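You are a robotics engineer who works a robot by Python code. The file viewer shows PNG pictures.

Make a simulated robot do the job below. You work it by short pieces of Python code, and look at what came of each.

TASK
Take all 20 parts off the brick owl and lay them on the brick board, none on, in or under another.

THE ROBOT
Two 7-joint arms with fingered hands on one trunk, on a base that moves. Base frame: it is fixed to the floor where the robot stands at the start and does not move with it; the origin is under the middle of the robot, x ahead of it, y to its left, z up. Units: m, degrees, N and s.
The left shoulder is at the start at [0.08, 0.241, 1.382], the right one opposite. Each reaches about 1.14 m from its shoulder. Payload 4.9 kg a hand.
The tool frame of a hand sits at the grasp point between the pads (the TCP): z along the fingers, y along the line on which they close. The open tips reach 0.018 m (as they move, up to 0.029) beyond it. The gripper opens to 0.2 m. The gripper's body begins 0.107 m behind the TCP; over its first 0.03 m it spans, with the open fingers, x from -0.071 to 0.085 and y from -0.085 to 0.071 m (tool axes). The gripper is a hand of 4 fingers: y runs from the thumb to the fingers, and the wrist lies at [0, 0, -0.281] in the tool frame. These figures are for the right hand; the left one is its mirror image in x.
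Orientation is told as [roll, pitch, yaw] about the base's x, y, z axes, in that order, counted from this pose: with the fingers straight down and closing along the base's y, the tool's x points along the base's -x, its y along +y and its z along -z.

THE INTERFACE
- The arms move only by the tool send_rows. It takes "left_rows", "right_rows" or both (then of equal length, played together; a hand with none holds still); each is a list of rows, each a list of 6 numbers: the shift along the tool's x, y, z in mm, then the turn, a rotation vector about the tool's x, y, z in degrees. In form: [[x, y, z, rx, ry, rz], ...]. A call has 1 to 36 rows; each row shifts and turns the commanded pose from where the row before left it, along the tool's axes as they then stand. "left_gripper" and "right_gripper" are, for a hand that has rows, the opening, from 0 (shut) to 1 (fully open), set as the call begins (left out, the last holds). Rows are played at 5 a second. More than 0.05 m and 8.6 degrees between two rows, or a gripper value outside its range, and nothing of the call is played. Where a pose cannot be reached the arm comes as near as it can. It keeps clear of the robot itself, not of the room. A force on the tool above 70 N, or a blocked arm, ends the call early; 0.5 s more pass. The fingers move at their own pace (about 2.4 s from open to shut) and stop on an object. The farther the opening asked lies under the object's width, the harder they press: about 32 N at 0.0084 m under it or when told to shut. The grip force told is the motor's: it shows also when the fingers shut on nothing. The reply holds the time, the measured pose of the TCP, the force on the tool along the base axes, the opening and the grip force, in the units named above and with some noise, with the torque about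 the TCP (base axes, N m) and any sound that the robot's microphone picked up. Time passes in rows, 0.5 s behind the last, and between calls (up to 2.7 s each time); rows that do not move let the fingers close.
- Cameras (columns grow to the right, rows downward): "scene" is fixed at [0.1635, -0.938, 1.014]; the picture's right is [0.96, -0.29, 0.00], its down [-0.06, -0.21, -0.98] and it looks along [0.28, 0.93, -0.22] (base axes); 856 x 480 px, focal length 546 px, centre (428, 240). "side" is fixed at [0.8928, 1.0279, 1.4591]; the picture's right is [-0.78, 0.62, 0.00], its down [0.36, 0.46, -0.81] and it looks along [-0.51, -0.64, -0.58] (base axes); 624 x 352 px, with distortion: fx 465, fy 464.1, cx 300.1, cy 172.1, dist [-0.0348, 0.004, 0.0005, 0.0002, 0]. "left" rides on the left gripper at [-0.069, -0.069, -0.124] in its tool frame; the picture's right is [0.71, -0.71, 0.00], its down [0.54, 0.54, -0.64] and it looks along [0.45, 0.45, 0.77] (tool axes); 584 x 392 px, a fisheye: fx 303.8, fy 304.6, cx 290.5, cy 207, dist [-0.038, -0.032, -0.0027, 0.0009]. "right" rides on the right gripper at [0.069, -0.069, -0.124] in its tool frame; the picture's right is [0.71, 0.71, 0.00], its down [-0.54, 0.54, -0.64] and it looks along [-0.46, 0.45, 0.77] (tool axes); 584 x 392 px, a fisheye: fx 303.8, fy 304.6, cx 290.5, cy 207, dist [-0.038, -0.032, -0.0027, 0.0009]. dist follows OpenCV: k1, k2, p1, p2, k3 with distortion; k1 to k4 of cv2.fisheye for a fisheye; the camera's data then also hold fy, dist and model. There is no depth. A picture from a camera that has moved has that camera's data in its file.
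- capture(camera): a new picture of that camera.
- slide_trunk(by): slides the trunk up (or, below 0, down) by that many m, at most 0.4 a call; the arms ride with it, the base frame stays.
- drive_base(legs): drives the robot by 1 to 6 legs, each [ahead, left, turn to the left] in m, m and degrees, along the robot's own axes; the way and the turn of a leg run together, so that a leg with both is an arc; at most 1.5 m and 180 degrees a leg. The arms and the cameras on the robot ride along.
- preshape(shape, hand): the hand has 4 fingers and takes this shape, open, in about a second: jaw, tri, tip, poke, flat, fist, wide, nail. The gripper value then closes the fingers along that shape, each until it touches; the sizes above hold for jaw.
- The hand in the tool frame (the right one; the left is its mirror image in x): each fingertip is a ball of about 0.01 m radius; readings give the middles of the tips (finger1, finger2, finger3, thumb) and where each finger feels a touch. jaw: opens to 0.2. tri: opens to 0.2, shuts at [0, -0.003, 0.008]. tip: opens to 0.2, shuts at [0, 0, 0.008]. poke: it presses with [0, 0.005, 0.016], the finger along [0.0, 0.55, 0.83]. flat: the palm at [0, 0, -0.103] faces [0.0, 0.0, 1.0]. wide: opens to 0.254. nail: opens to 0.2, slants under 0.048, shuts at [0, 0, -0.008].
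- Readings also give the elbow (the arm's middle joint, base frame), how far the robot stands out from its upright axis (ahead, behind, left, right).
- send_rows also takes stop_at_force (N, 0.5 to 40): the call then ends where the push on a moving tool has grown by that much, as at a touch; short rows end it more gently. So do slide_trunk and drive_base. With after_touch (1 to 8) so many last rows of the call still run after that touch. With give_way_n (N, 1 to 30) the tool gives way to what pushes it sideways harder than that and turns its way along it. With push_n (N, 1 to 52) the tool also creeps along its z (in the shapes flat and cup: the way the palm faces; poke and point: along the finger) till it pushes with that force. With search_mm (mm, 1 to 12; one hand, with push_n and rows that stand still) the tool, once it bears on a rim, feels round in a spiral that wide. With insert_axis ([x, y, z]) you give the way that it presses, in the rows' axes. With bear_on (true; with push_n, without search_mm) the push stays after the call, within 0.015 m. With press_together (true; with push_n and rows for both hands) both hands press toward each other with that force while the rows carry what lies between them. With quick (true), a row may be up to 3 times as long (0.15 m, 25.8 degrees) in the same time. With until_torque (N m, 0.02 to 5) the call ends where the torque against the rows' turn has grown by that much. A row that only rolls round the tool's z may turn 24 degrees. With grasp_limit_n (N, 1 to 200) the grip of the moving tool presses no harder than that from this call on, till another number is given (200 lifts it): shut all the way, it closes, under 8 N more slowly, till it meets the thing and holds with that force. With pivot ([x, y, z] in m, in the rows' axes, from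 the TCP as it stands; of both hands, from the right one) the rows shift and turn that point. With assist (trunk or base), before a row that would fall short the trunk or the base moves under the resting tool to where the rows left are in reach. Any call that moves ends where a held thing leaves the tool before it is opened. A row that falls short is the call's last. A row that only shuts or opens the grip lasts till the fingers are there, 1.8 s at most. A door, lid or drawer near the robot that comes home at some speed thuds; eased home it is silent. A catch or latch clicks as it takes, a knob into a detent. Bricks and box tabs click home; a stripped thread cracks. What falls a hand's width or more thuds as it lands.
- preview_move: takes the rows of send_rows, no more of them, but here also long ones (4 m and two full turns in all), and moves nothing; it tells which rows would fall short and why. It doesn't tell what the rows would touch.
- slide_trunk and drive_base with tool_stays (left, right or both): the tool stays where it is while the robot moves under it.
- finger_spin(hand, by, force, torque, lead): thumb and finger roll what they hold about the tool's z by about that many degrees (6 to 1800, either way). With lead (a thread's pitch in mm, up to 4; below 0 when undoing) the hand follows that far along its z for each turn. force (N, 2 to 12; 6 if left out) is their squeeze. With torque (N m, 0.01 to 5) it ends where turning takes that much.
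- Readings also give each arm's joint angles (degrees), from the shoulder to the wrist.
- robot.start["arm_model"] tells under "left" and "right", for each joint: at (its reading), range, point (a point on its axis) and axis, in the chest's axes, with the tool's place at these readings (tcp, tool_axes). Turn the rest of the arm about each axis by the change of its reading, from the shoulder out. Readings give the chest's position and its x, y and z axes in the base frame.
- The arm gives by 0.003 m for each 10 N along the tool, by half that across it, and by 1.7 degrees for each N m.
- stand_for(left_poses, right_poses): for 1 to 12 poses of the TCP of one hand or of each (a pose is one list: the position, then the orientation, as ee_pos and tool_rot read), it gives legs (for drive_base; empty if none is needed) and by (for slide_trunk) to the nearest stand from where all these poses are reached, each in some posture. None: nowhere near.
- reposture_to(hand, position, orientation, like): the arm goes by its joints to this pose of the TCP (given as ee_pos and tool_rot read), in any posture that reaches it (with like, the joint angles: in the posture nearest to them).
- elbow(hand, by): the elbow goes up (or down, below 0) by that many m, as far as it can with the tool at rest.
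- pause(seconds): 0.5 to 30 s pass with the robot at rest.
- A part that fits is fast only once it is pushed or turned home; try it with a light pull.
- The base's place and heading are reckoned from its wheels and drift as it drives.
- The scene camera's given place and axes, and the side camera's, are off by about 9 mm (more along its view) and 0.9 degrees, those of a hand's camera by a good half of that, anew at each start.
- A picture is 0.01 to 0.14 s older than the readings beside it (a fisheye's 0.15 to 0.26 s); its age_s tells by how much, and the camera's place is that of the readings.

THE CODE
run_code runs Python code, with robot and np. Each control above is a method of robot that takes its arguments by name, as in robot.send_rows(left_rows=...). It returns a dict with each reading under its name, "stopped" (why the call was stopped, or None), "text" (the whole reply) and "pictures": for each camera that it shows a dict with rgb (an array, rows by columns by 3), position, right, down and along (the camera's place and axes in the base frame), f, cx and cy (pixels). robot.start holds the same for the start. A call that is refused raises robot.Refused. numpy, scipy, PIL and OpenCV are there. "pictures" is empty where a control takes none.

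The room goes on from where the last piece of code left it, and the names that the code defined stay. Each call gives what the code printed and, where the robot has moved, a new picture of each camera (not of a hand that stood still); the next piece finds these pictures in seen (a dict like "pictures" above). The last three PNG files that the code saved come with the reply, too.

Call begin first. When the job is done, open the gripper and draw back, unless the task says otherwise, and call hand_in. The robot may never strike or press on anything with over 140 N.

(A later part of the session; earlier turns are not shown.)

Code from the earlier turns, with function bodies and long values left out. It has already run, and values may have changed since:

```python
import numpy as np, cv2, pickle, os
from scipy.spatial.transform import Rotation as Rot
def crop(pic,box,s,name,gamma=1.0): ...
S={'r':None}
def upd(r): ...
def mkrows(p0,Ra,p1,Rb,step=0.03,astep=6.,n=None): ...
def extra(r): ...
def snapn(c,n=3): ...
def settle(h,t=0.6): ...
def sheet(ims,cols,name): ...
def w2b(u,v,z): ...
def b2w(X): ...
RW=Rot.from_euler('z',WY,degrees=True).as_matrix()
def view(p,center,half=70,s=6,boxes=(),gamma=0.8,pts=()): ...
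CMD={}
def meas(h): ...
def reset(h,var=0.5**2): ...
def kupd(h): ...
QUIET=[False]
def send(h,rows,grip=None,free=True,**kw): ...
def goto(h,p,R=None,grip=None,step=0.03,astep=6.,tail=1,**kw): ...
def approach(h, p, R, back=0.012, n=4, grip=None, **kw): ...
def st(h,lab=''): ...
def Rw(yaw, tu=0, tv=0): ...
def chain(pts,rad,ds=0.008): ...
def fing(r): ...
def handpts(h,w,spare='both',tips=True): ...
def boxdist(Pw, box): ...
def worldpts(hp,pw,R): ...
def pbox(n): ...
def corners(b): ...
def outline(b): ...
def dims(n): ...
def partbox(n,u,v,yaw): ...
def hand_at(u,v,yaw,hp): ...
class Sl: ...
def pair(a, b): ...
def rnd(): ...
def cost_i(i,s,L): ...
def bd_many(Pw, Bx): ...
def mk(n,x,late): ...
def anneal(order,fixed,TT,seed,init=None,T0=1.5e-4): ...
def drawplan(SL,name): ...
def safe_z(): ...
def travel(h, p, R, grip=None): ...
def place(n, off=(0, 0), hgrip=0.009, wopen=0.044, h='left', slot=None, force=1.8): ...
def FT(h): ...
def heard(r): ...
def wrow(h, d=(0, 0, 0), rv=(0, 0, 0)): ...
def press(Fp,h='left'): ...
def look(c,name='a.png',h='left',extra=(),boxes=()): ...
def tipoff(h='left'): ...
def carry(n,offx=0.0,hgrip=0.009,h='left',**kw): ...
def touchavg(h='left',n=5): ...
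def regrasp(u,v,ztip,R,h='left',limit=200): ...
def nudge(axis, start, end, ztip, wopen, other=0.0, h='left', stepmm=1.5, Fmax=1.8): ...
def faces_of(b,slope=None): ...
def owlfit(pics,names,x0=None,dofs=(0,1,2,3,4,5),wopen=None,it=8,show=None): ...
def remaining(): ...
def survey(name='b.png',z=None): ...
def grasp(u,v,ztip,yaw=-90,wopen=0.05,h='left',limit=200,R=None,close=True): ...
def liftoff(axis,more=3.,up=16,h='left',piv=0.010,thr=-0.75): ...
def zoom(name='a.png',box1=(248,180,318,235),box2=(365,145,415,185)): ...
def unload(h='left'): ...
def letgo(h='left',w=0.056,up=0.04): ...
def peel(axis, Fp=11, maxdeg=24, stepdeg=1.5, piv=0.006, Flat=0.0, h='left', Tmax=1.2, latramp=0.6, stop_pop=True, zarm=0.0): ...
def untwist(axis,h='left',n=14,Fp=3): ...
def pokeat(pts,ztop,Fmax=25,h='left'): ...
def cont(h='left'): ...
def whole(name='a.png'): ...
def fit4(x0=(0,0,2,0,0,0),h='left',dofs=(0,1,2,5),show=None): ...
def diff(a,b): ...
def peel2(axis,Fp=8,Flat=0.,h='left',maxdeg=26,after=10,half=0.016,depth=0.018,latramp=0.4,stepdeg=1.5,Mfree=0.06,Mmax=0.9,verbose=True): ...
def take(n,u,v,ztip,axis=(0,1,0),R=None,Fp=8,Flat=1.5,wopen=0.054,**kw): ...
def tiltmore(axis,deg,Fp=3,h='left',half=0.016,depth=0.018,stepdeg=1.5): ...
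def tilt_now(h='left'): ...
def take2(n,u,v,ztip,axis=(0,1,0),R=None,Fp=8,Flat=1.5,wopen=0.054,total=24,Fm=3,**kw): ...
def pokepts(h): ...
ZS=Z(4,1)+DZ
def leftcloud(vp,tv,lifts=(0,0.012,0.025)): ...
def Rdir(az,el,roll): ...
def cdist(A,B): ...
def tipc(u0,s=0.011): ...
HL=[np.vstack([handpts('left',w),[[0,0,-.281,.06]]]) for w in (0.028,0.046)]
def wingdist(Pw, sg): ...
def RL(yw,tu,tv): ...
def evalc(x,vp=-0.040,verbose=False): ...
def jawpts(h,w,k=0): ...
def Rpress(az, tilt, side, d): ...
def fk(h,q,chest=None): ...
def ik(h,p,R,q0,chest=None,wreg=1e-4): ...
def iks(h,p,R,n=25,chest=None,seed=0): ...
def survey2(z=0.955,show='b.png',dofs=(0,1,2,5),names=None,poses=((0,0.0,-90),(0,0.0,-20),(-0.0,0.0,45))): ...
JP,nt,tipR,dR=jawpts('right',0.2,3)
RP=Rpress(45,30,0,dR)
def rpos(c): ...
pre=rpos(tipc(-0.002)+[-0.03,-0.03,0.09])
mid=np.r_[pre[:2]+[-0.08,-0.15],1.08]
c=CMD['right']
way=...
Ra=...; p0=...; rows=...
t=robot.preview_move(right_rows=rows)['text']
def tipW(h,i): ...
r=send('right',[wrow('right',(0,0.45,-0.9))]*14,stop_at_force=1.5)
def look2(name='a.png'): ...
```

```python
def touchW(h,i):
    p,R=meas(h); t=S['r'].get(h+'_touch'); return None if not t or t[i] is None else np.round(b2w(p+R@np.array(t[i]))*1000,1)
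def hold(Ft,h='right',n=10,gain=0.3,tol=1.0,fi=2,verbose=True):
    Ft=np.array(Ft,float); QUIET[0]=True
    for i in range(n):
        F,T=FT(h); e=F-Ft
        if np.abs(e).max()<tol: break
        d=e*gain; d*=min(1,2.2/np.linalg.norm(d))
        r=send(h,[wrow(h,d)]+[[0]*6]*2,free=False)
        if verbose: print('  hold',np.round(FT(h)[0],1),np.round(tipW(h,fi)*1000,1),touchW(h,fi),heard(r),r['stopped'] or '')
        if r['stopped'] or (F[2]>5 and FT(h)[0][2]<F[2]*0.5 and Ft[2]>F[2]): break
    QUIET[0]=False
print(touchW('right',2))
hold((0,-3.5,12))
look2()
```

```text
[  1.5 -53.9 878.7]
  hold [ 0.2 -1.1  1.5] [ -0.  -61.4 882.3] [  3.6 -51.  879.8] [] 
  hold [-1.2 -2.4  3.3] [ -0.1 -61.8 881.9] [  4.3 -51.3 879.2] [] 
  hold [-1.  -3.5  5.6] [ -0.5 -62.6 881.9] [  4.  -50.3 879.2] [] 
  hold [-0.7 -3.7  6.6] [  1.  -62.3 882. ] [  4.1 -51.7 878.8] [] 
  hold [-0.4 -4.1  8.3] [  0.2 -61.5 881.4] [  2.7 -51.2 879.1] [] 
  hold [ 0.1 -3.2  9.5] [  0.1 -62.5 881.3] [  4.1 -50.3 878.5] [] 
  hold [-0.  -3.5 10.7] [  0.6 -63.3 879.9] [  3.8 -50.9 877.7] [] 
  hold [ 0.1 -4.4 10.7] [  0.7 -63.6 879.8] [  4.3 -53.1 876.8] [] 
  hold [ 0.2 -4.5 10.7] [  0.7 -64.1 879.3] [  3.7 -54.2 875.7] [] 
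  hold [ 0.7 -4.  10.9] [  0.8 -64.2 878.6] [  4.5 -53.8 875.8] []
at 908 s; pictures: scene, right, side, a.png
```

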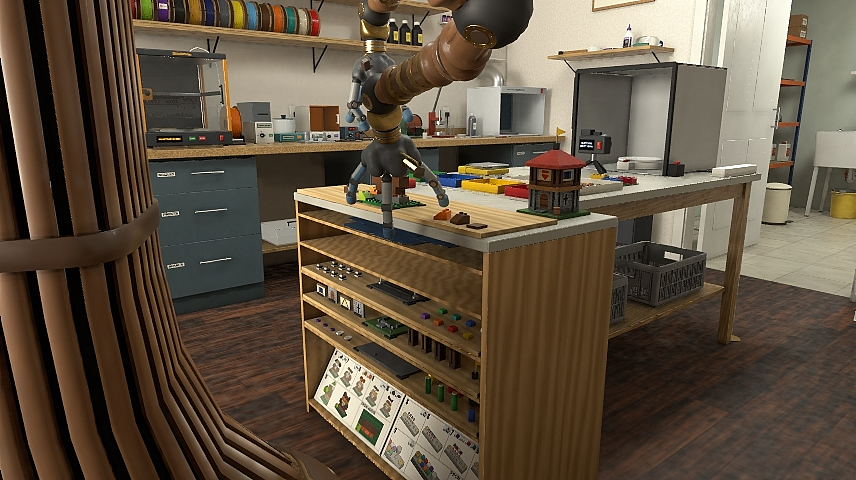

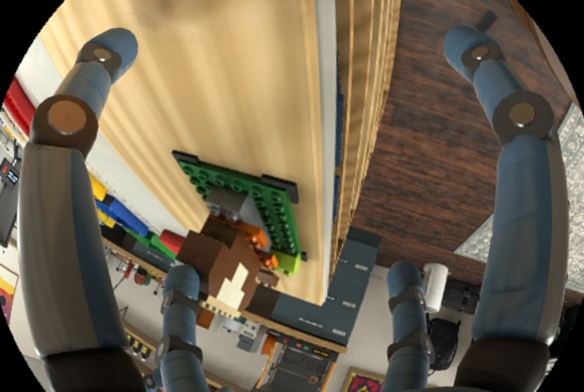

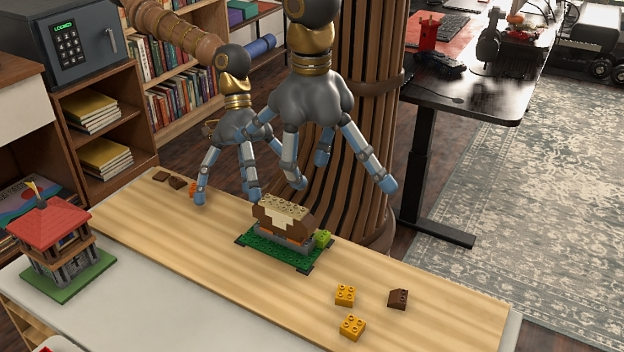

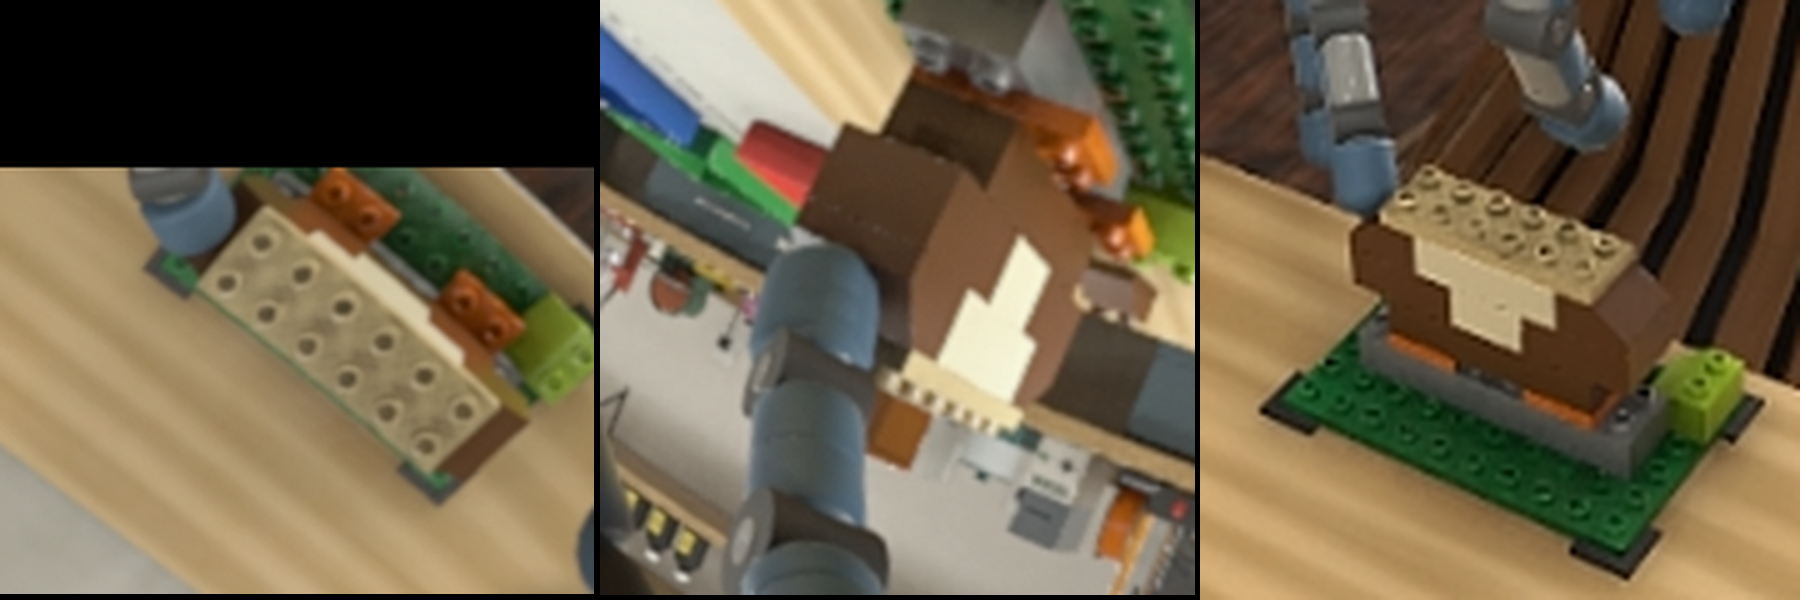

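```python
hold((0,-8,13),n=6)
pl=w2b(0.0002,-0.039,ZS+0.0045+0.008)
c=CMD['left']; up=pl+[0,0,0.075]
print(robot.preview_move(left_rows=mkrows(c['p'],c['R'],up,Rw(-90),0.03)+mkrows(up,Rw(-90),pl,Rw(-90),0.01))['text'])
pR,RR=meas('right'); Q=worldpts(JP,b2w(pR),RR)
for l in (0,0.01,0.03,0.05,0.075): print(l,round(cdist(Q,worldpts(HL[1],b2w(pl)+[0,0,l],Rw(-90)))*1000,1),round(cdist(Q,worldpts(HL[0],b2w(pl)+[0,0,l],Rw(-90)))*1000,1))
st('right'); print([np.round(tipW('right',i)*1000) for i in range(4)])
```

```text
hold [-0.  -6.1 11.8] [  0.4 -64.5 879.6] [  3.5 -53.5 877.5] [] 
  hold [-0.6 -6.4 11.5] [  0.4 -64.5 879.5] [  3.1 -53.8 875.8] [] 
  hold [-0.9 -7.1 11.6] [ -0.7 -65.3 879.3] [  3.5 -54.3 875.8] [] 
  hold [ 0.3 -6.9 11.6] [ -0.9 -65.7 878.7] [  3.  -54.3 877. ] [] 
  hold [-0.9 -7.8 11.9] [ -0.7 -65.1 878. ] [  4.  -53.2 875. ] [] 
  hold [-1.2 -9.  12.3] [ -0.1 -64.4 878.2] [  3.1 -53.7 875.5] [] 
every row is in reach
left fingertips at the last pose, as now bent (base frame): [[0.556, 0.295, 0.906], [0.535, 0.443, 0.885], [0.456, 0.566, 0.903], [0.475, 0.42, 0.885]]
0 18.0 12.0
0.01 18.5 13.6
0.03 22.8 19.4
0.05 31.2 29.8
0.075 45.2 45.2
 t=912.8 cmd=[ -72.  -129.2  818.3] W=[ -70.  -131.   824.3] rpy=[  0.8 -33.3  43.4] F=[-1.2 -9.  12.3] T=[ 1.36 -0.96 -0.51] w=199.1 g=0.0 touch=[None, None, [-116.9, 5.7, 15.6], None]
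[array([-132., -191.,  758.]), array([-143.,  -49.,  819.]), array([ -0., -64., 878.]), array([   9., -207.,  816.])]
at 913 s; pictures: scene, side
```

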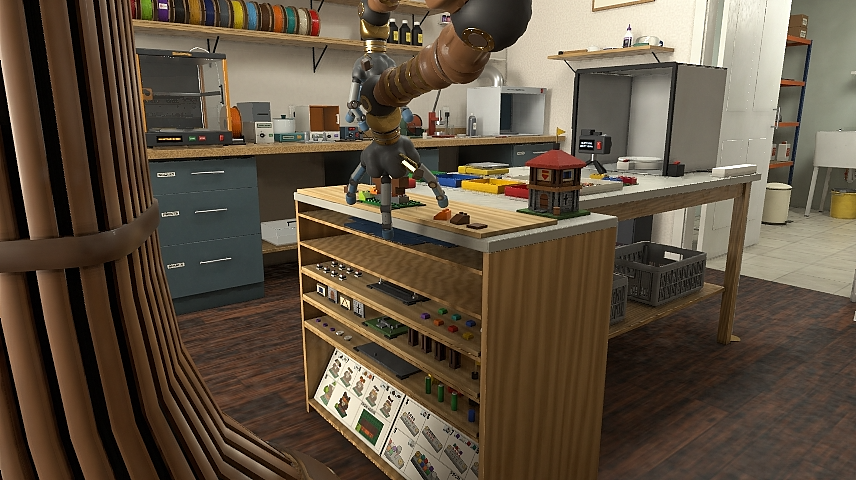

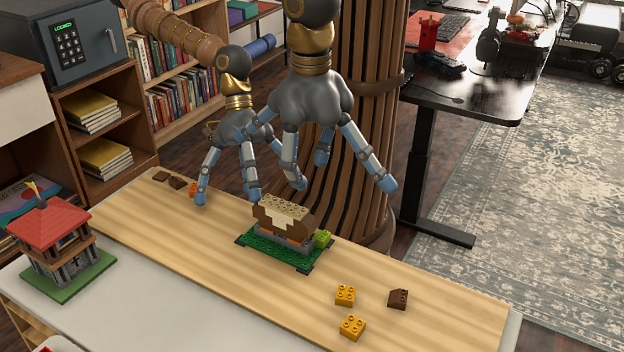

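```python
def hold(Ft,h='right',n=10,gain=0.35,tol=1.0,fi=2,verbose=True,Rk=None):
    Ft=np.array(Ft,float); QUIET[0]=True; Rk=RP if Rk is None else Rk
    for i in range(n):
        F,T=FT(h); e=F-Ft; rv=RW.T@Rot.from_matrix(Rk@meas(h)[1].T).as_rotvec(degrees=True)
        if np.abs(e).max()<tol and np.linalg.norm(rv)<1: break
        d=e*gain; d*=min(1,2.2/np.linalg.norm(d)); rv=rv*0.6; rv*=min(1,1.0/np.linalg.norm(rv))
        r=send(h,[wrow(h,d,rv)]+[[0]*6]*2,free=False,pivot=[float(x) for x in S['r'][h+'_fingertips'][fi]])
        if verbose: print('  hold',np.round(FT(h)[0],1),np.round(tipW(h,fi)*1000,1),touchW(h,fi),heard(r),r['stopped'] or '')
        if r['stopped'] or (F[2]>5 and FT(h)[0][2]<F[2]*0.5 and Ft[2]>F[2]): break
    QUIET[0]=False
hold((0,-8,13),n=5)
pl=w2b(0.0002,-0.040,ZS+0.004+0.008)
goto('left',pl+[0,0,0.075],Rw(-90),step=0.02)
goto('left',pl+[0,0,0.03],Rw(-90),step=0.012,stop_at_force=3)
r=approach('left',pl,Rw(-90),back=0.02,n=4,stop_at_force=3); st('left','at'); st('right')
look2()
```

```text
hold [-0.2 -8.7 13. ] [  0.8 -64.  878.4] [  4.5 -53.4 876.3] [] 
  hold [ 0.5 -7.7 12.4] [ -0.2 -63.8 878.2] [  2.5 -53.6 876.6] [] 
  hold [ 1.1 -7.7 12.8] [ -0.7 -64.  879.1] [  2.7 -53.4 876.5] [] 
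  hold [ 0.4 -7.8 13.4] [ -0.5 -64.7 878.7] [  3.3 -53.7 876. ] [] 
at t=924.4 cmd=[  0.1 -40.2 894. ] W=[ -0.8 -41.1 894. ] rpy=[  0.1   0.  -89.9] F=[ 0.6  0.2 -0.2] T=[ 0.01  0.02 -0.02] w=46.5 g=0.0 touch=None
 t=924.4 cmd=[ -71.6 -133.2  823. ] W=[ -70.2 -133.7  831.5] rpy=[  0.1 -30.5  45.1] F=[ 1.  -6.6 12.3] T=[ 1.29 -0.84 -0.56] w=199.1 g=0.0 touch=[None, None, [-117.4, 5.1, 15.9], None]
at 925 s; pictures: scene, right, left, side, a.png
```

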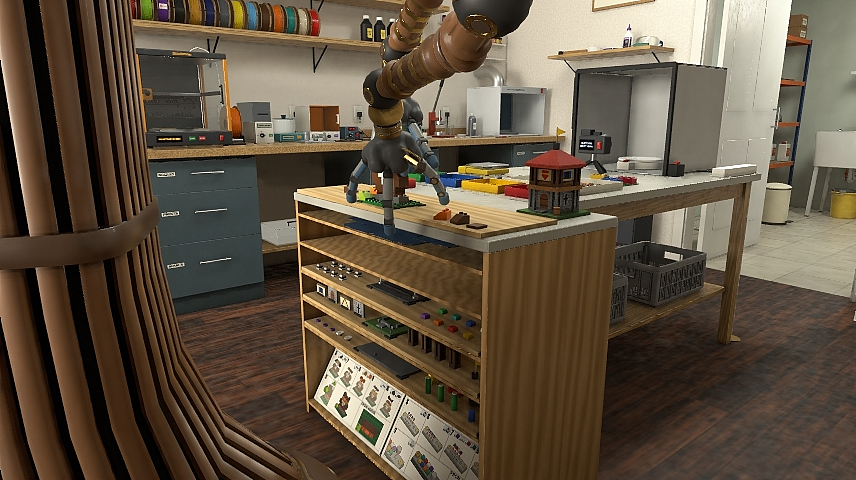

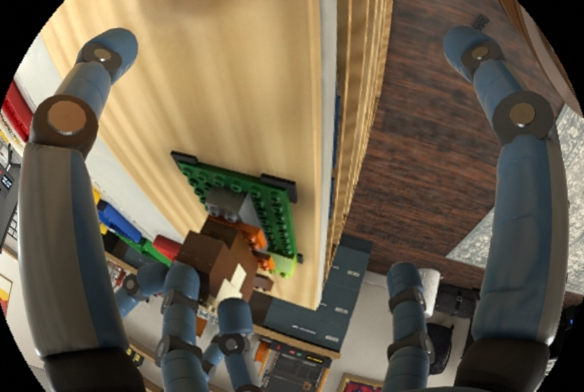

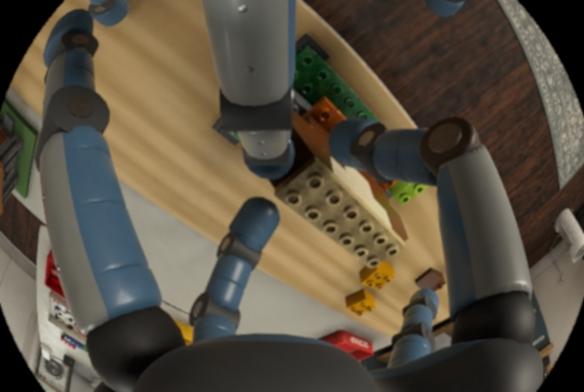

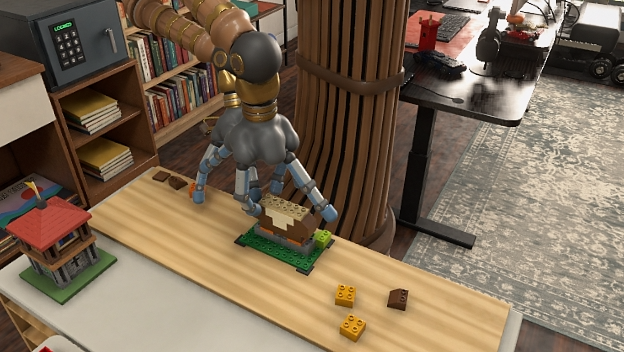

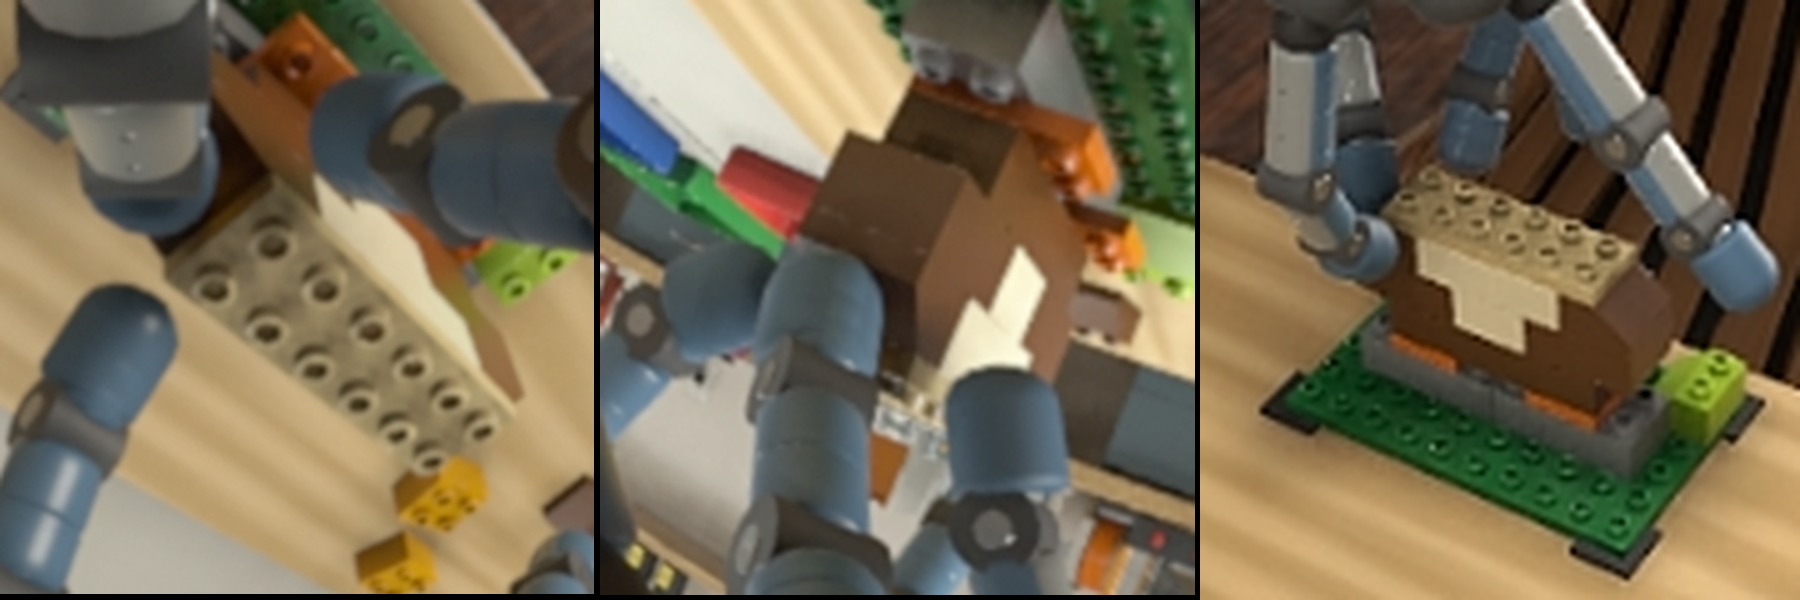

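```python
hold((0,-13,22),n=12)
send('left',[[0]*6]*3,grip=0.0,grasp_limit_n=200,free=False); st('left','shut'); print(touchW('left',1),touchW('left',3))
def pull(n,step=1.0,Fmax=24,Fv=0.,stop_pop=True,ztop=None):
    QUIET[0]=True; w0=S['r']['left_grip_width']; FR0=FT('right')[0]
    for i in range(n):
        F,T=FT('left'); du=float(np.clip(F[0]*0.1,-.4,.4)); dv=float(np.clip((F[1]-Fv*min(1,-F[2]/15))*0.1,-.4,.4))
        r=send('left',[wrow('left',(du,dv,step))]+[[0]*6]*2,free=False); F,T=FT('left'); FR=FT('right')[0]; hs=' '.join(heard(r))
        print('  pull',np.round(F,1),'R',np.round(FR,1),'w %.1f'%(r['left_grip_width']*1000),'tips z',np.round([tipW('left',1)[2]*1000,tipW('left',3)[2]*1000],1),touchW('left',1),touchW('left',3),hs,r['stopped'] or '')
        if r['stopped'] or -F[2]>Fmax or (stop_pop and hs) or r['left_grip_width']<w0-0.0025 or abs(FR[2]-FR0[2])>4: break
        if ztop and (tipW('left',1)[2]+tipW('left',3)[2])/2>ztop: break
    QUIET[0]=False
pull(14,ztop=ZS+0.0075)
look2()
```

```text
hold [ 0.1 -9.5 14.7] [ -1.  -64.4 878.6] [  2.6 -52.4 876.7] [] 
  hold [ -2.1 -10.9  15.9] [ -0.2 -64.4 878.2] [  4.1 -53.2 876.1] [] 
  hold [ -3.3 -12.7  17.8] [  0.2 -62.6 877.8] [  4.1 -52.1 876.5] [] 
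  hold [ -1.6 -12.8  19.1] [  0.2 -64.2 878.8] [  3.7 -52.3 877.3] [] 
  hold [ -0.7 -12.7  18.9] [  0.2 -63.8 878.7] [  3.2 -53.  876.9] [] 
  hold [ -0.6 -12.4  20.3] [ -0.2 -64.5 878.7] [  4.7 -52.5 875.5] [] 
  hold [  0.6 -12.6  19.9] [  0.3 -64.2 878.7] [  3.7 -52.7 875.4] [] 
  hold [ -0.4 -13.2  21.4] [ -0.8 -64.4 878.7] [  3.5 -54.9 877.1] [] 
shut t=934.0 cmd=[  0.1 -40.2 894. ] W=[ -0.4 -41.2 893.6] rpy=[ -0.1  -0.2 -90. ] F=[ 0.4 -0.2  0. ] T=[-0.   -0.06 -0.02] w=28.8 g=31.5 touch=[None, [-0.4, 15.9, 6.9], None, [-0.1, -16.7, 7.9]]
[ 15.5 -41.6 886.7] [-17.1 -41.3 885.7]
  pull [-0.6 -1.1 -2. ] R [  1.8 -11.2  22.5] w 28.8 tips z [887.4 887. ] [ 16.  -41.7 887.5] [-16. -41. 887.]  
  pull [-2.4 -0.2 -4.1] R [  1.6 -12.1  22.6] w 28.4 tips z [887.9 887.6] [ 15.8 -41.1 887.5] [-15.9 -41.6 887. ]  
  pull [-2.2 -0.4 -3.7] R [  1.4 -12.   22.2] w 27.7 tips z [887.1 888.1] [ 16.4 -40.1 887.3] [-15.4 -41.  887.5]  
  pull [-0.6 -1.2  7. ] R [  2.  -11.7  22. ] w 27.7 tips z [895.2 897.1] [ 15.8 -42.1 885.3] [-13.6 -42.  888.6]
at 938 s; pictures: scene, left, side, a.png
```

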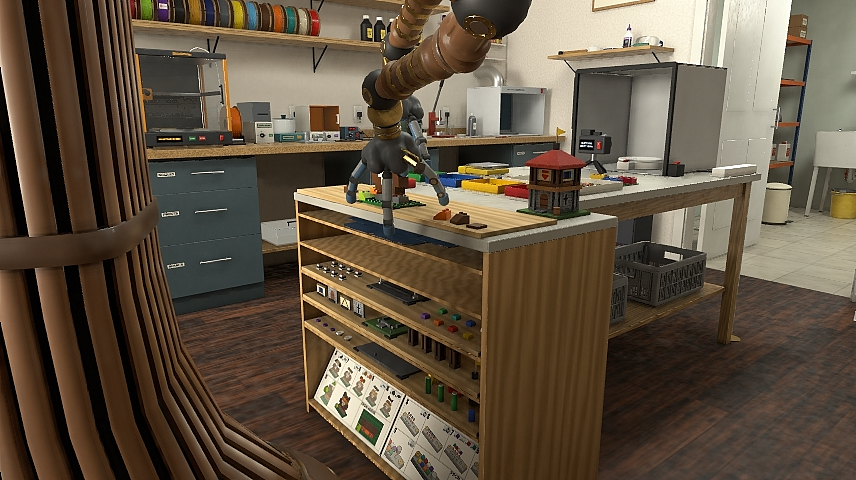

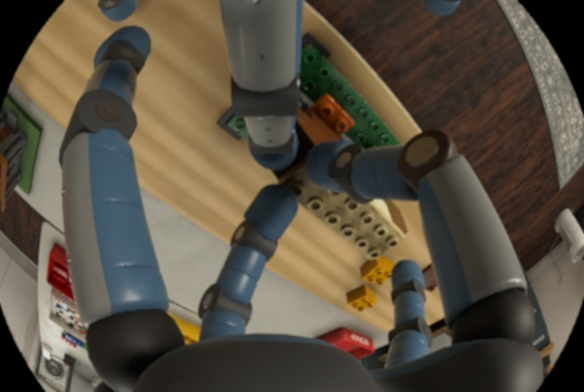

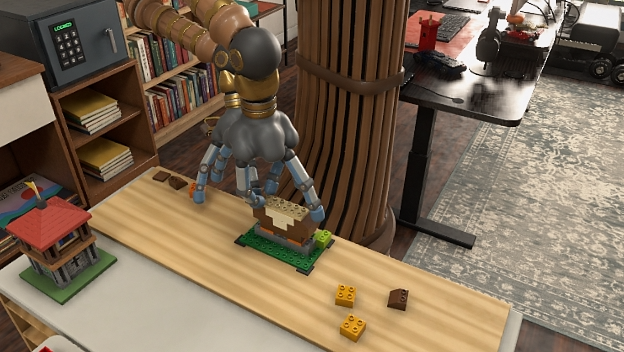

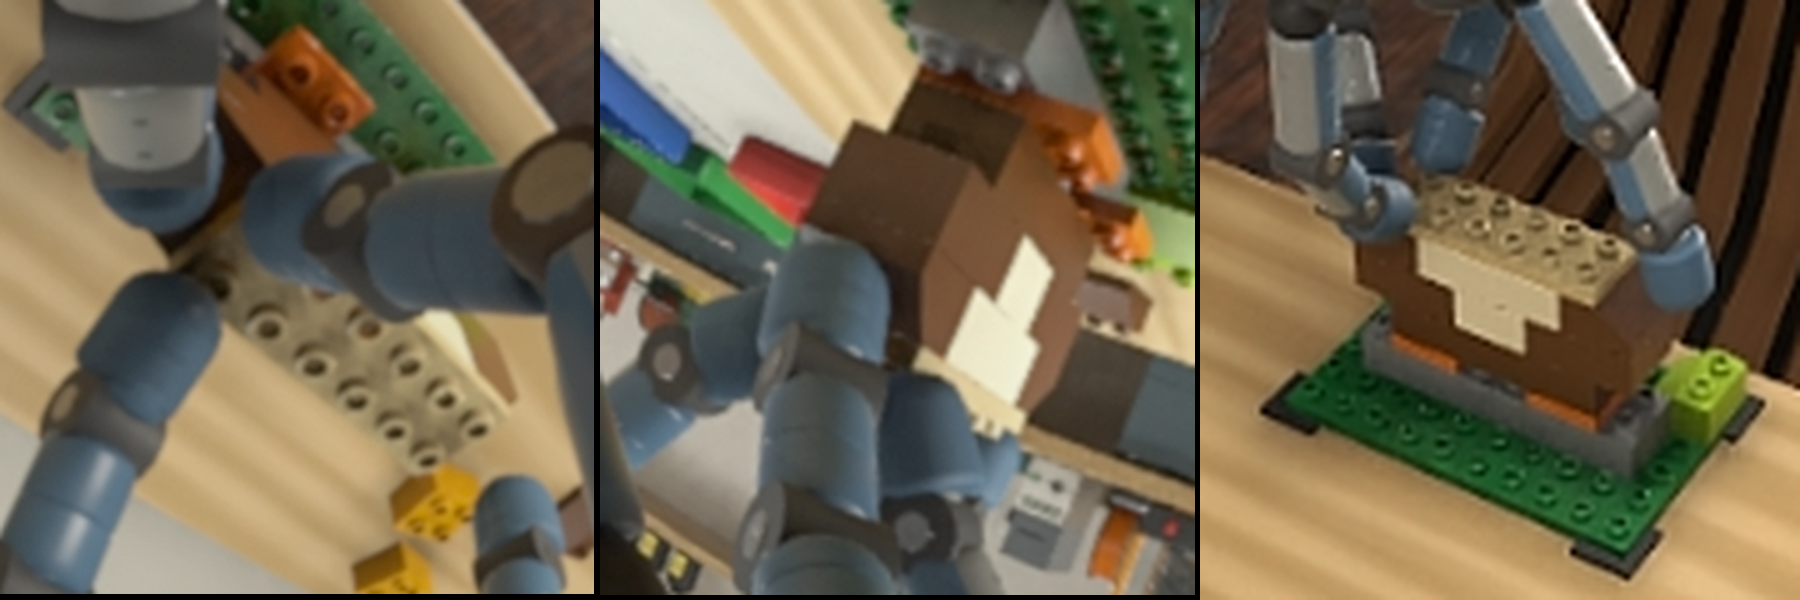

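```python
send('left',[[0]*6]*3,grip=0.044/0.2,free=False); reset('left'); st('left','open'); st('right')
pl=w2b(-0.0003,-0.039,ZS+0.0005+0.008)
goto('left',pl,Rw(-90),step=0.003); settle('left',0.5); st('left','at')
send('left',[[0]*6]*3,grip=0.0,grasp_limit_n=200,free=False); st('left','shut'); print(S['r']['left_fingertips'],touchW('left',1),touchW('left',3))
def pull(n,step=1.0,Fmax=22,Fv=0.,stop_pop=True,ztop=None,drop=2.0):
    QUIET[0]=True; w0=S['r']['left_grip_width']; FR0=FT('right')[0]; best=0
    for i in range(n):
        F,T=FT('left'); du=float(np.clip(F[0]*0.1,-.4,.4)); dv=float(np.clip((F[1]-Fv*min(1,-F[2]/15))*0.1,-.4,.4))
        r=send('left',[wrow('left',(du,dv,step))]+[[0]*6]*2,free=False); F,T=FT('left'); FR=FT('right')[0]; hs=' '.join(heard(r)); best=max(best,-F[2])
        ft=np.array(r['left_fingertips'])*1000; zc=CMD['left']['p'][2]*1000+0.3*F[2]
        print('  pull',np.round(F,1),'R',np.round(FR,1),'w %.1f'%(r['left_grip_width']*1000),'tips',np.round(ft[[1,3],1:].ravel(),1),'z>seam %.1f'%(zc-ft[[1,3],2].mean()-ZS*1000),touchW('left',1),touchW('left',3),hs,r['stopped'] or '')
        if r['stopped'] or -F[2]>Fmax or (stop_pop and hs) or r['left_grip_width']<w0-0.0025 or abs(FR[2]-FR0[2])>4 or -F[2]<best-drop: break
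        if ztop and zc-ft[[1,3],2].mean()>ztop*1000: break
    QUIET[0]=False
pull(14,ztop=ZS+0.0055,drop=3)
```

```text
open t=939.4 cmd=[  1.8 -40.7 901.2] W=[  1.8 -40.7 901.2] rpy=[ -0.2  -0.2 -89.9] F=[-0.  -0.5  0. ] T=[-0.02 -0.02  0.  ] w=44.1 g=0.0 touch=None
 t=939.4 cmd=[ -74.4 -131.5  816.1] W=[ -70.7 -134.   830.2] rpy=[  0.1 -30.4  44.6] F=[  1.3 -12.1  22.4] T=[ 2.39 -1.6  -0.97] w=199.4 g=0.1 touch=[None, None, [-118.1, 6.4, 15.5], None]
at t=941.0 cmd=[ -0.7 -38.7 889.5] W=[ -1.4 -38.4 888.5] rpy=[  0.2   0.3 -89.9] F=[-0.1 -0.1  0.1] T=[-0.05  0.05  0.01] w=44.1 g=0.1 touch=None
shut t=942.9 cmd=[ -0.7 -38.7 889.5] W=[ -2.6 -39.4 887.4] rpy=[  0.    0.2 -90. ] F=[-0.  -0.3  0.1] T=[ 0.01  0.01 -0.01] w=27.0 g=32.1 touch=[None, [0.2, 17.2, 7.0], None, [0.1, -14.0, 7.2]]
[[-0.1244, 0.0006, 0.0018], [0.0003, 0.024, 0.0073], [0.1242, -0.0002, 0.0028], [0.0, -0.0203, 0.007]] [ 14.6 -39.1 880.5] [-16.6 -39.2 880.2]
  pull [ 0.6  0.6 -0.2] R [  1.2 -12.1  22.9] w 26.9 tips [ 23.7   8.6 -20.3   7. ] z>seam 0.7 [ 15.9 -38.3 880.4] [-16.1 -40.  881.3]  
  pull [-0.8  2.2 -5.4] R [  1.4 -12.3  22.8] w 26.5 tips [ 24.5   8.  -20.3   7. ] z>seam 0.4 [ 16.8 -37.2 881.1] [-14.5 -38.1 881.1]  
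  pull [-0.1  2.1 -8.5] R [  0.4 -12.7  23.6] w 26.4 tips [ 24.1   7.7 -20.3   7. ] z>seam 0.6 [ 16.6 -37.7 882.2] [-15.6 -38.4 881.8]  
  pull [-0.1  1.6 -9.5] R [  1.3 -12.   23.6] w 26.4 tips [ 24.2   7.6 -20.3   7. ] z>seam 1.4 [ 16.7 -37.3 882.3] [-16.2 -38.2 882.2]  
  pull [  0.3   1.1 -11.2] R [  1.2 -12.2  23.9] w 26.2 tips [ 22.5   8.8 -20.3   7. ] z>seam 1.3 [ 15.  -38.7 881.6] [-15.3 -39.  881.7]  
  pull [ -0.9  -0.4 -12.9] R [  1.2 -12.   23.1] w 26.1 tips [ 22.5   8.8 -20.5   8.4] z>seam 1.1 [ 15.6 -36.9 882.6] [-15.  -37.9 883.2]  
  pull [ -0.8   0.5 -14. ] R [  0.7 -12.3  23.3] w 26.2 tips [ 22.5   8.8 -20.5   8.4] z>seam 1.8 [ 15.5 -38.2 883. ] [-15.4 -37.5 883.3]  
  pull [ -0.5   1.4 -19.8] R [ -0.1 -13.   23.7] w 26.1 tips [ 22.5   8.8 -20.5   8.4] z>seam 1.0 [ 15.5 -36.7 883.2] [-15.6 -37.4 882.3]  
  pull [  0.9   0.9 -12.4] R [  1.2 -11.9  23.6] w 25.7 tips [ 22.5   7.1 -19.9   7.1] z>seam 5.7 [ 15.  -37.  888.3] [-16.7 -37.5 889.2] heard: pop
at 950 s; pictures: scene, left, side
```

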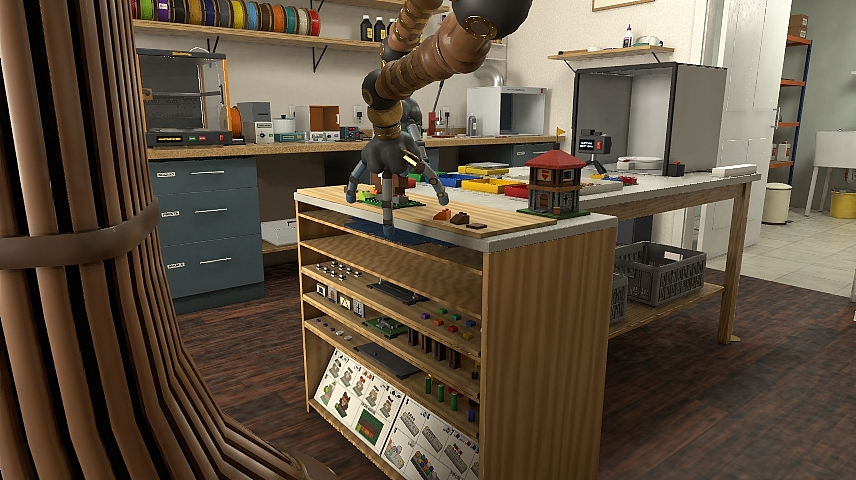

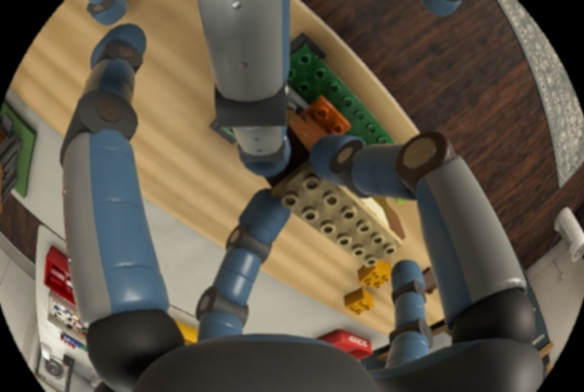

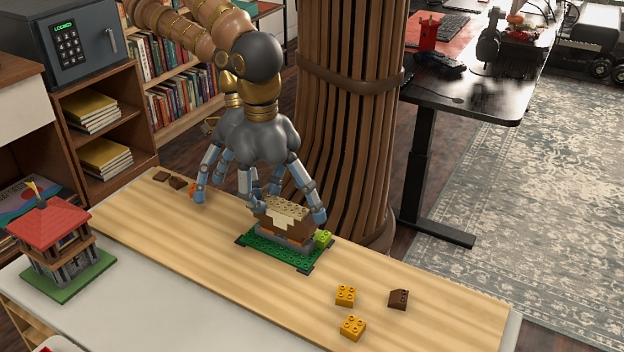

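```python
look2(); st('left'); st('right')
```

```text
t=950.9 cmd=[ -1.  -37.8 898.5] W=[ -2.6 -37.5 895.3] rpy=[ -0.    0.2 -90.1] F=[  0.9   0.4 -10.1] T=[-0.04 -0.   -0.03] w=25.7 g=31.7 touch=[None, [0.6, 16.7, 6.9], None, [0.6, -14.1, 6.7]]
 t=950.9 cmd=[ -74.4 -131.5  816.1] W=[ -70.8 -131.9  830.2] rpy=[  0.2 -30.6  44.7] F=[  1.3 -11.5  23.4] T=[ 2.44 -1.67 -1.01] w=199.0 g=0.0 touch=[None, None, [-117.3, 5.2, 15.6], None]
at 951 s; pictures: scene, side, a.png
```

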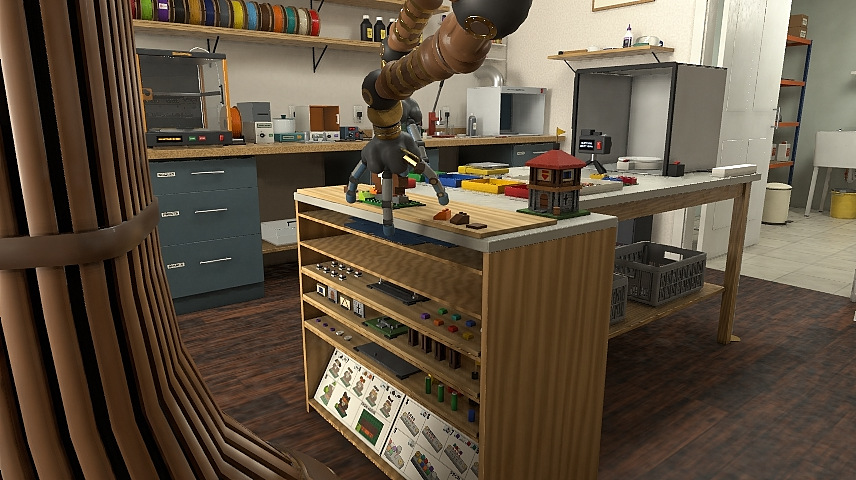

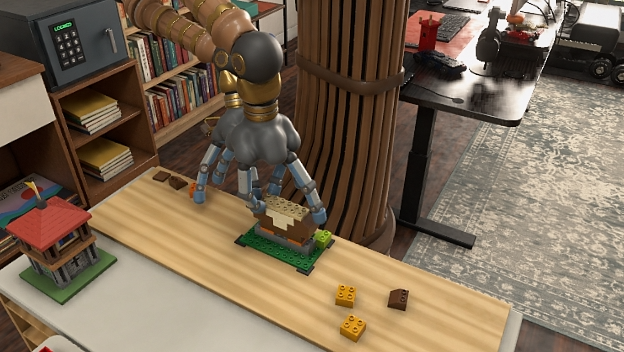

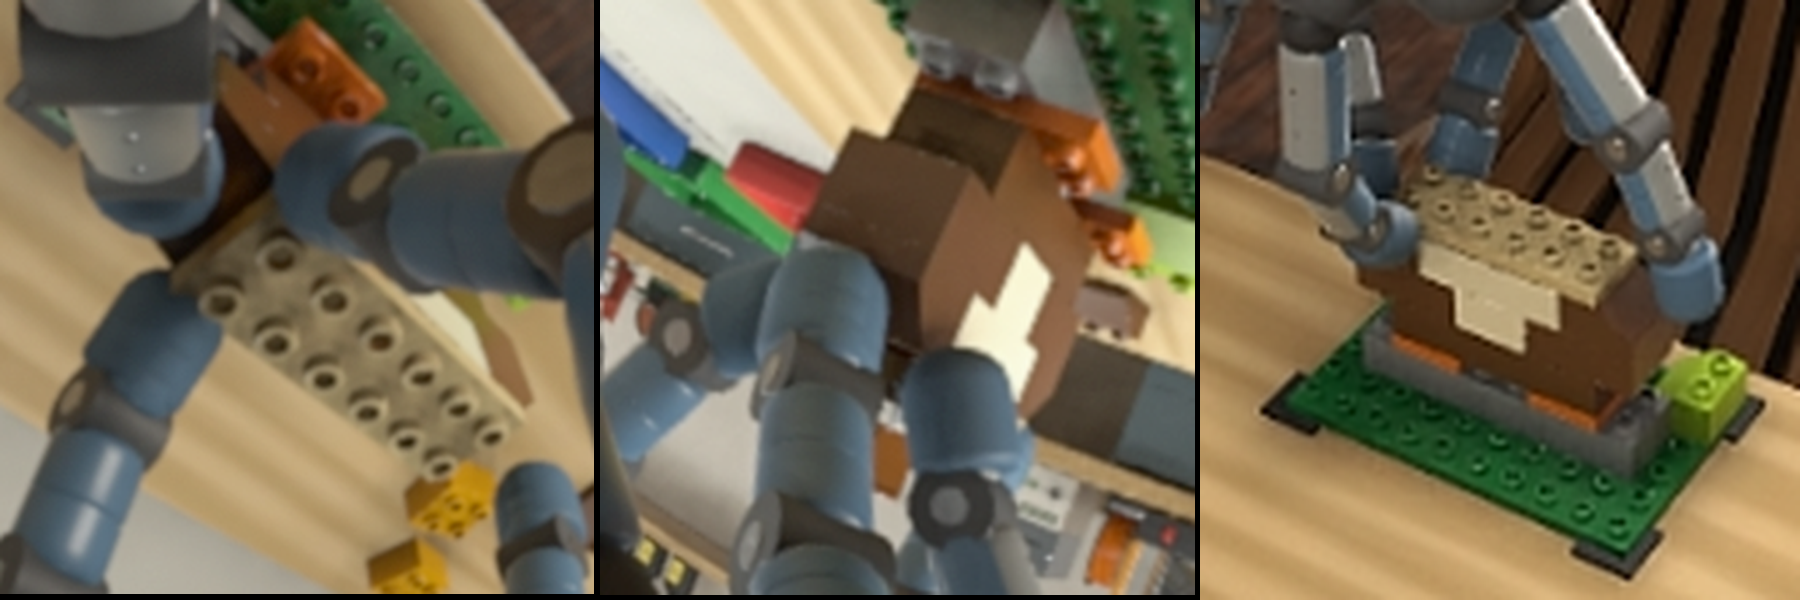

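```python
pull(12,ztop=ZS+0.0135,drop=30,stop_pop=False)
look2()
```

```text
pull [  0.9   1.1 -11.4] R [  0.7 -12.3  22.9] w 25.7 tips [ 22.9   7.7 -19.9   7.1] z>seam 6.7 [ 13.9 -36.9 888.7] [-16.5 -37.7 889. ]  
  pull [ 0.3  1.5 -2. ] R [  1.2 -12.2  22.2] w 26.2 tips [ 23.2   7.1 -18.2   6.8] z>seam 11.0 [ 15.  -36.2 892.7] [-15.6 -37.6 892.7] heard: pop 
  pull [ 0.6  2.3 -0.9] R [  0.5 -13.   22.5] w 26.2 tips [ 23.2   7.1 -18.2   6.8] z>seam 12.3 [ 15.9 -36.7 892.8] [-15.9 -37.2 893.7]  
  pull [ 1.1  2.6 -1.8] R [  1.4 -11.9  23.2] w 26.2 tips [ 23.2   7.1 -18.2   6.8] z>seam 13.1 [ 15.9 -36.5 895. ] [-15.6 -38.  894.7]  
  pull [ 0.2  1.2 -1. ] R [  0.7 -11.5  21.9] w 26.2 tips [ 23.1   7.6 -18.2   6.8] z>seam 14.1 [ 14.5 -37.1 896.2] [-15.5 -37.5 896.3]
at 955 s; pictures: scene, left, side, a.png
```

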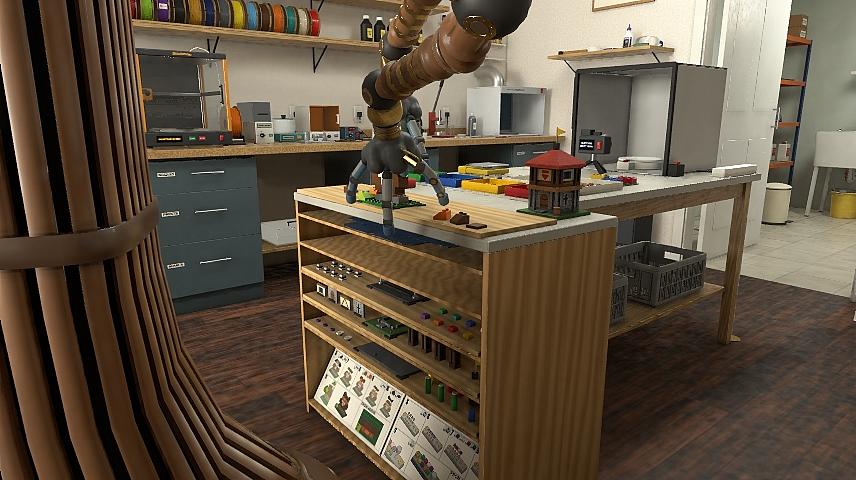

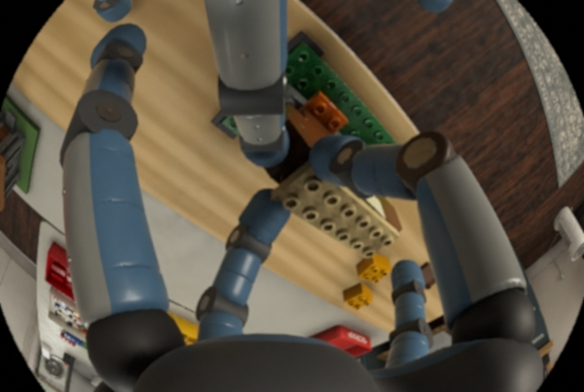

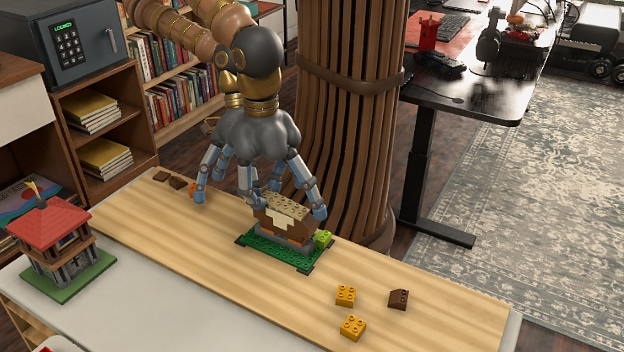

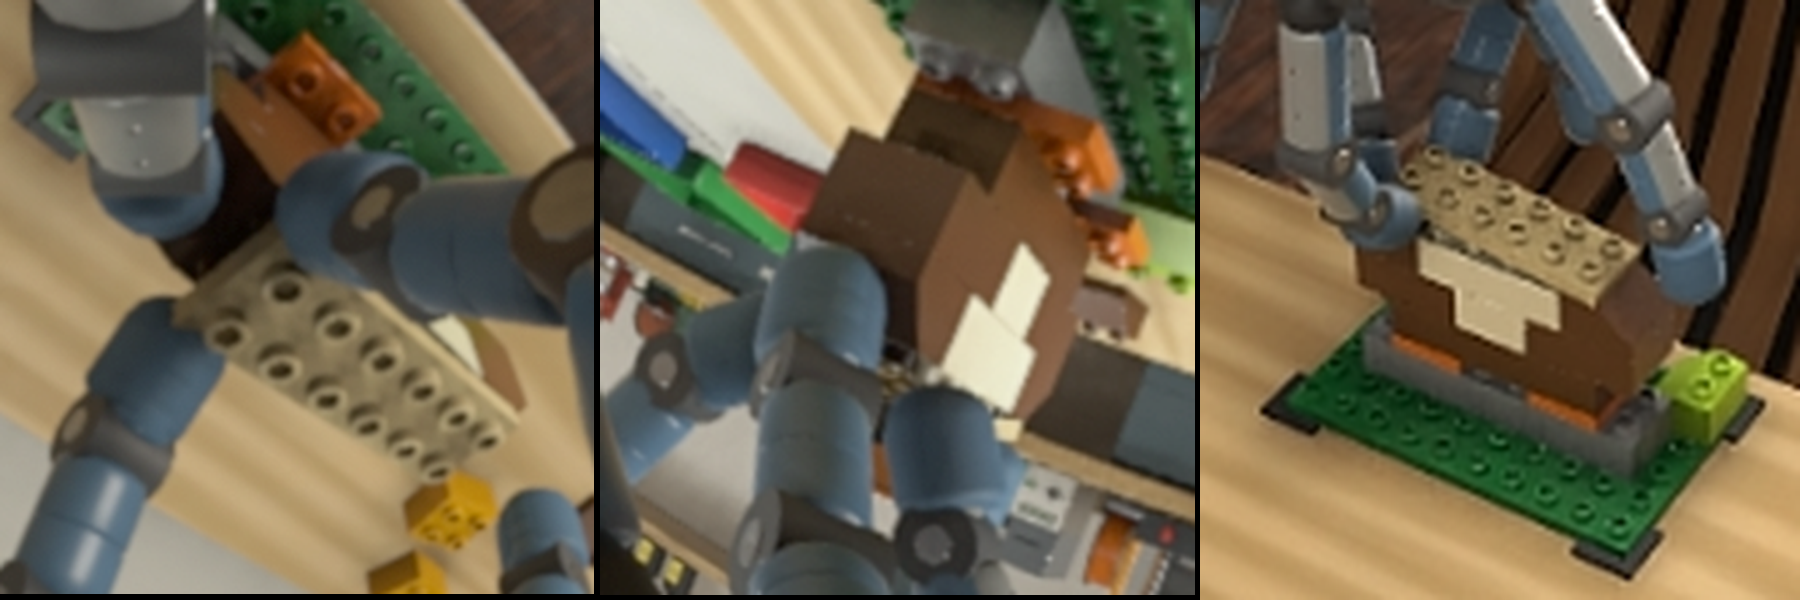

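```python
send('left',[[0]*6]*3,grip=0.0,grasp_limit_n=12,free=False); st('left','eased')
QUIET[0]=True
for i in range(4):
    F,T=FT('left'); r=send('left',[wrow('left',(float(np.clip(F[0]*0.1,-.4,.4)),float(np.clip(F[1]*0.15,-.5,.5))+0.2,1.5))]+[[0]*6]*2,free=False); st('left',str(heard(r)))
QUIET[0]=False
r=send('left',[[0]*6]*3,grip=0.046/0.2,free=False); st('left','open '+str(heard(r))); reset('left')
look2()
```

```text
eased t=957.0 cmd=[ -0.6 -37.1 903.5] W=[ -1.4 -37.1 901.7] rpy=[ -0.    0.2 -89.9] F=[ 0.4  0.6 -0.4] T=[-0.01  0.03  0.03] w=26.4 g=11.9 touch=[None, [0.1, 17.0, 8.6], None, [0.3, -15.0, 6.4]]
[] t=957.8 cmd=[ -0.6 -36.8 905. ] W=[ -2.  -37.1 903.2] rpy=[  0.    0.2 -90. ] F=[-0.3 -0.4 -0.4] T=[-0.01  0.   -0.01] w=26.4 g=12.0 touch=[None, [0.6, 17.6, 7.9], None, [0.6, -15.3, 6.8]]
[] t=958.6 cmd=[ -0.6 -36.6 906.5] W=[ -0.7 -37.1 904.5] rpy=[  0.1   0.3 -89.9] F=[-0.5  0.4 -0.3] T=[-0.01 -0.01  0.  ] w=26.4 g=11.4 touch=[None, [-0.1, 16.3, 8.4], None, [-1.0, -15.5, 7.0]]
[] t=959.3 cmd=[ -0.6 -36.4 908. ] W=[ -1.9 -36.4 905.6] rpy=[  0.1   0.2 -90. ] F=[ 0.4 -0.6 -0.4] T=[-0.02  0.02 -0.01] w=26.4 g=11.8 touch=[None, [0.0, 16.7, 8.6], None, [0.1, -15.1, 7.5]]
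[] t=960.1 cmd=[ -0.6 -36.3 909.5] W=[ -3.1 -36.8 907.7] rpy=[  0.    0.3 -90. ] F=[ 0.5  1.  -0.8] T=[ 0.01 -0.01  0.  ] w=26.4 g=12.3 touch=[None, [-0.1, 17.3, 8.4], None, [-0.3, -14.6, 6.0]]
open [] t=962.0 cmd=[ -0.6 -36.3 909.5] W=[ -2.8 -36.6 907.7] rpy=[  0.1   0.3 -90. ] F=[ 0.   0.2 -0.2] T=[ 0.   -0.02  0.  ] w=46.1 g=0.0 touch=None
at 963 s; pictures: scene, left, side, a.png
```

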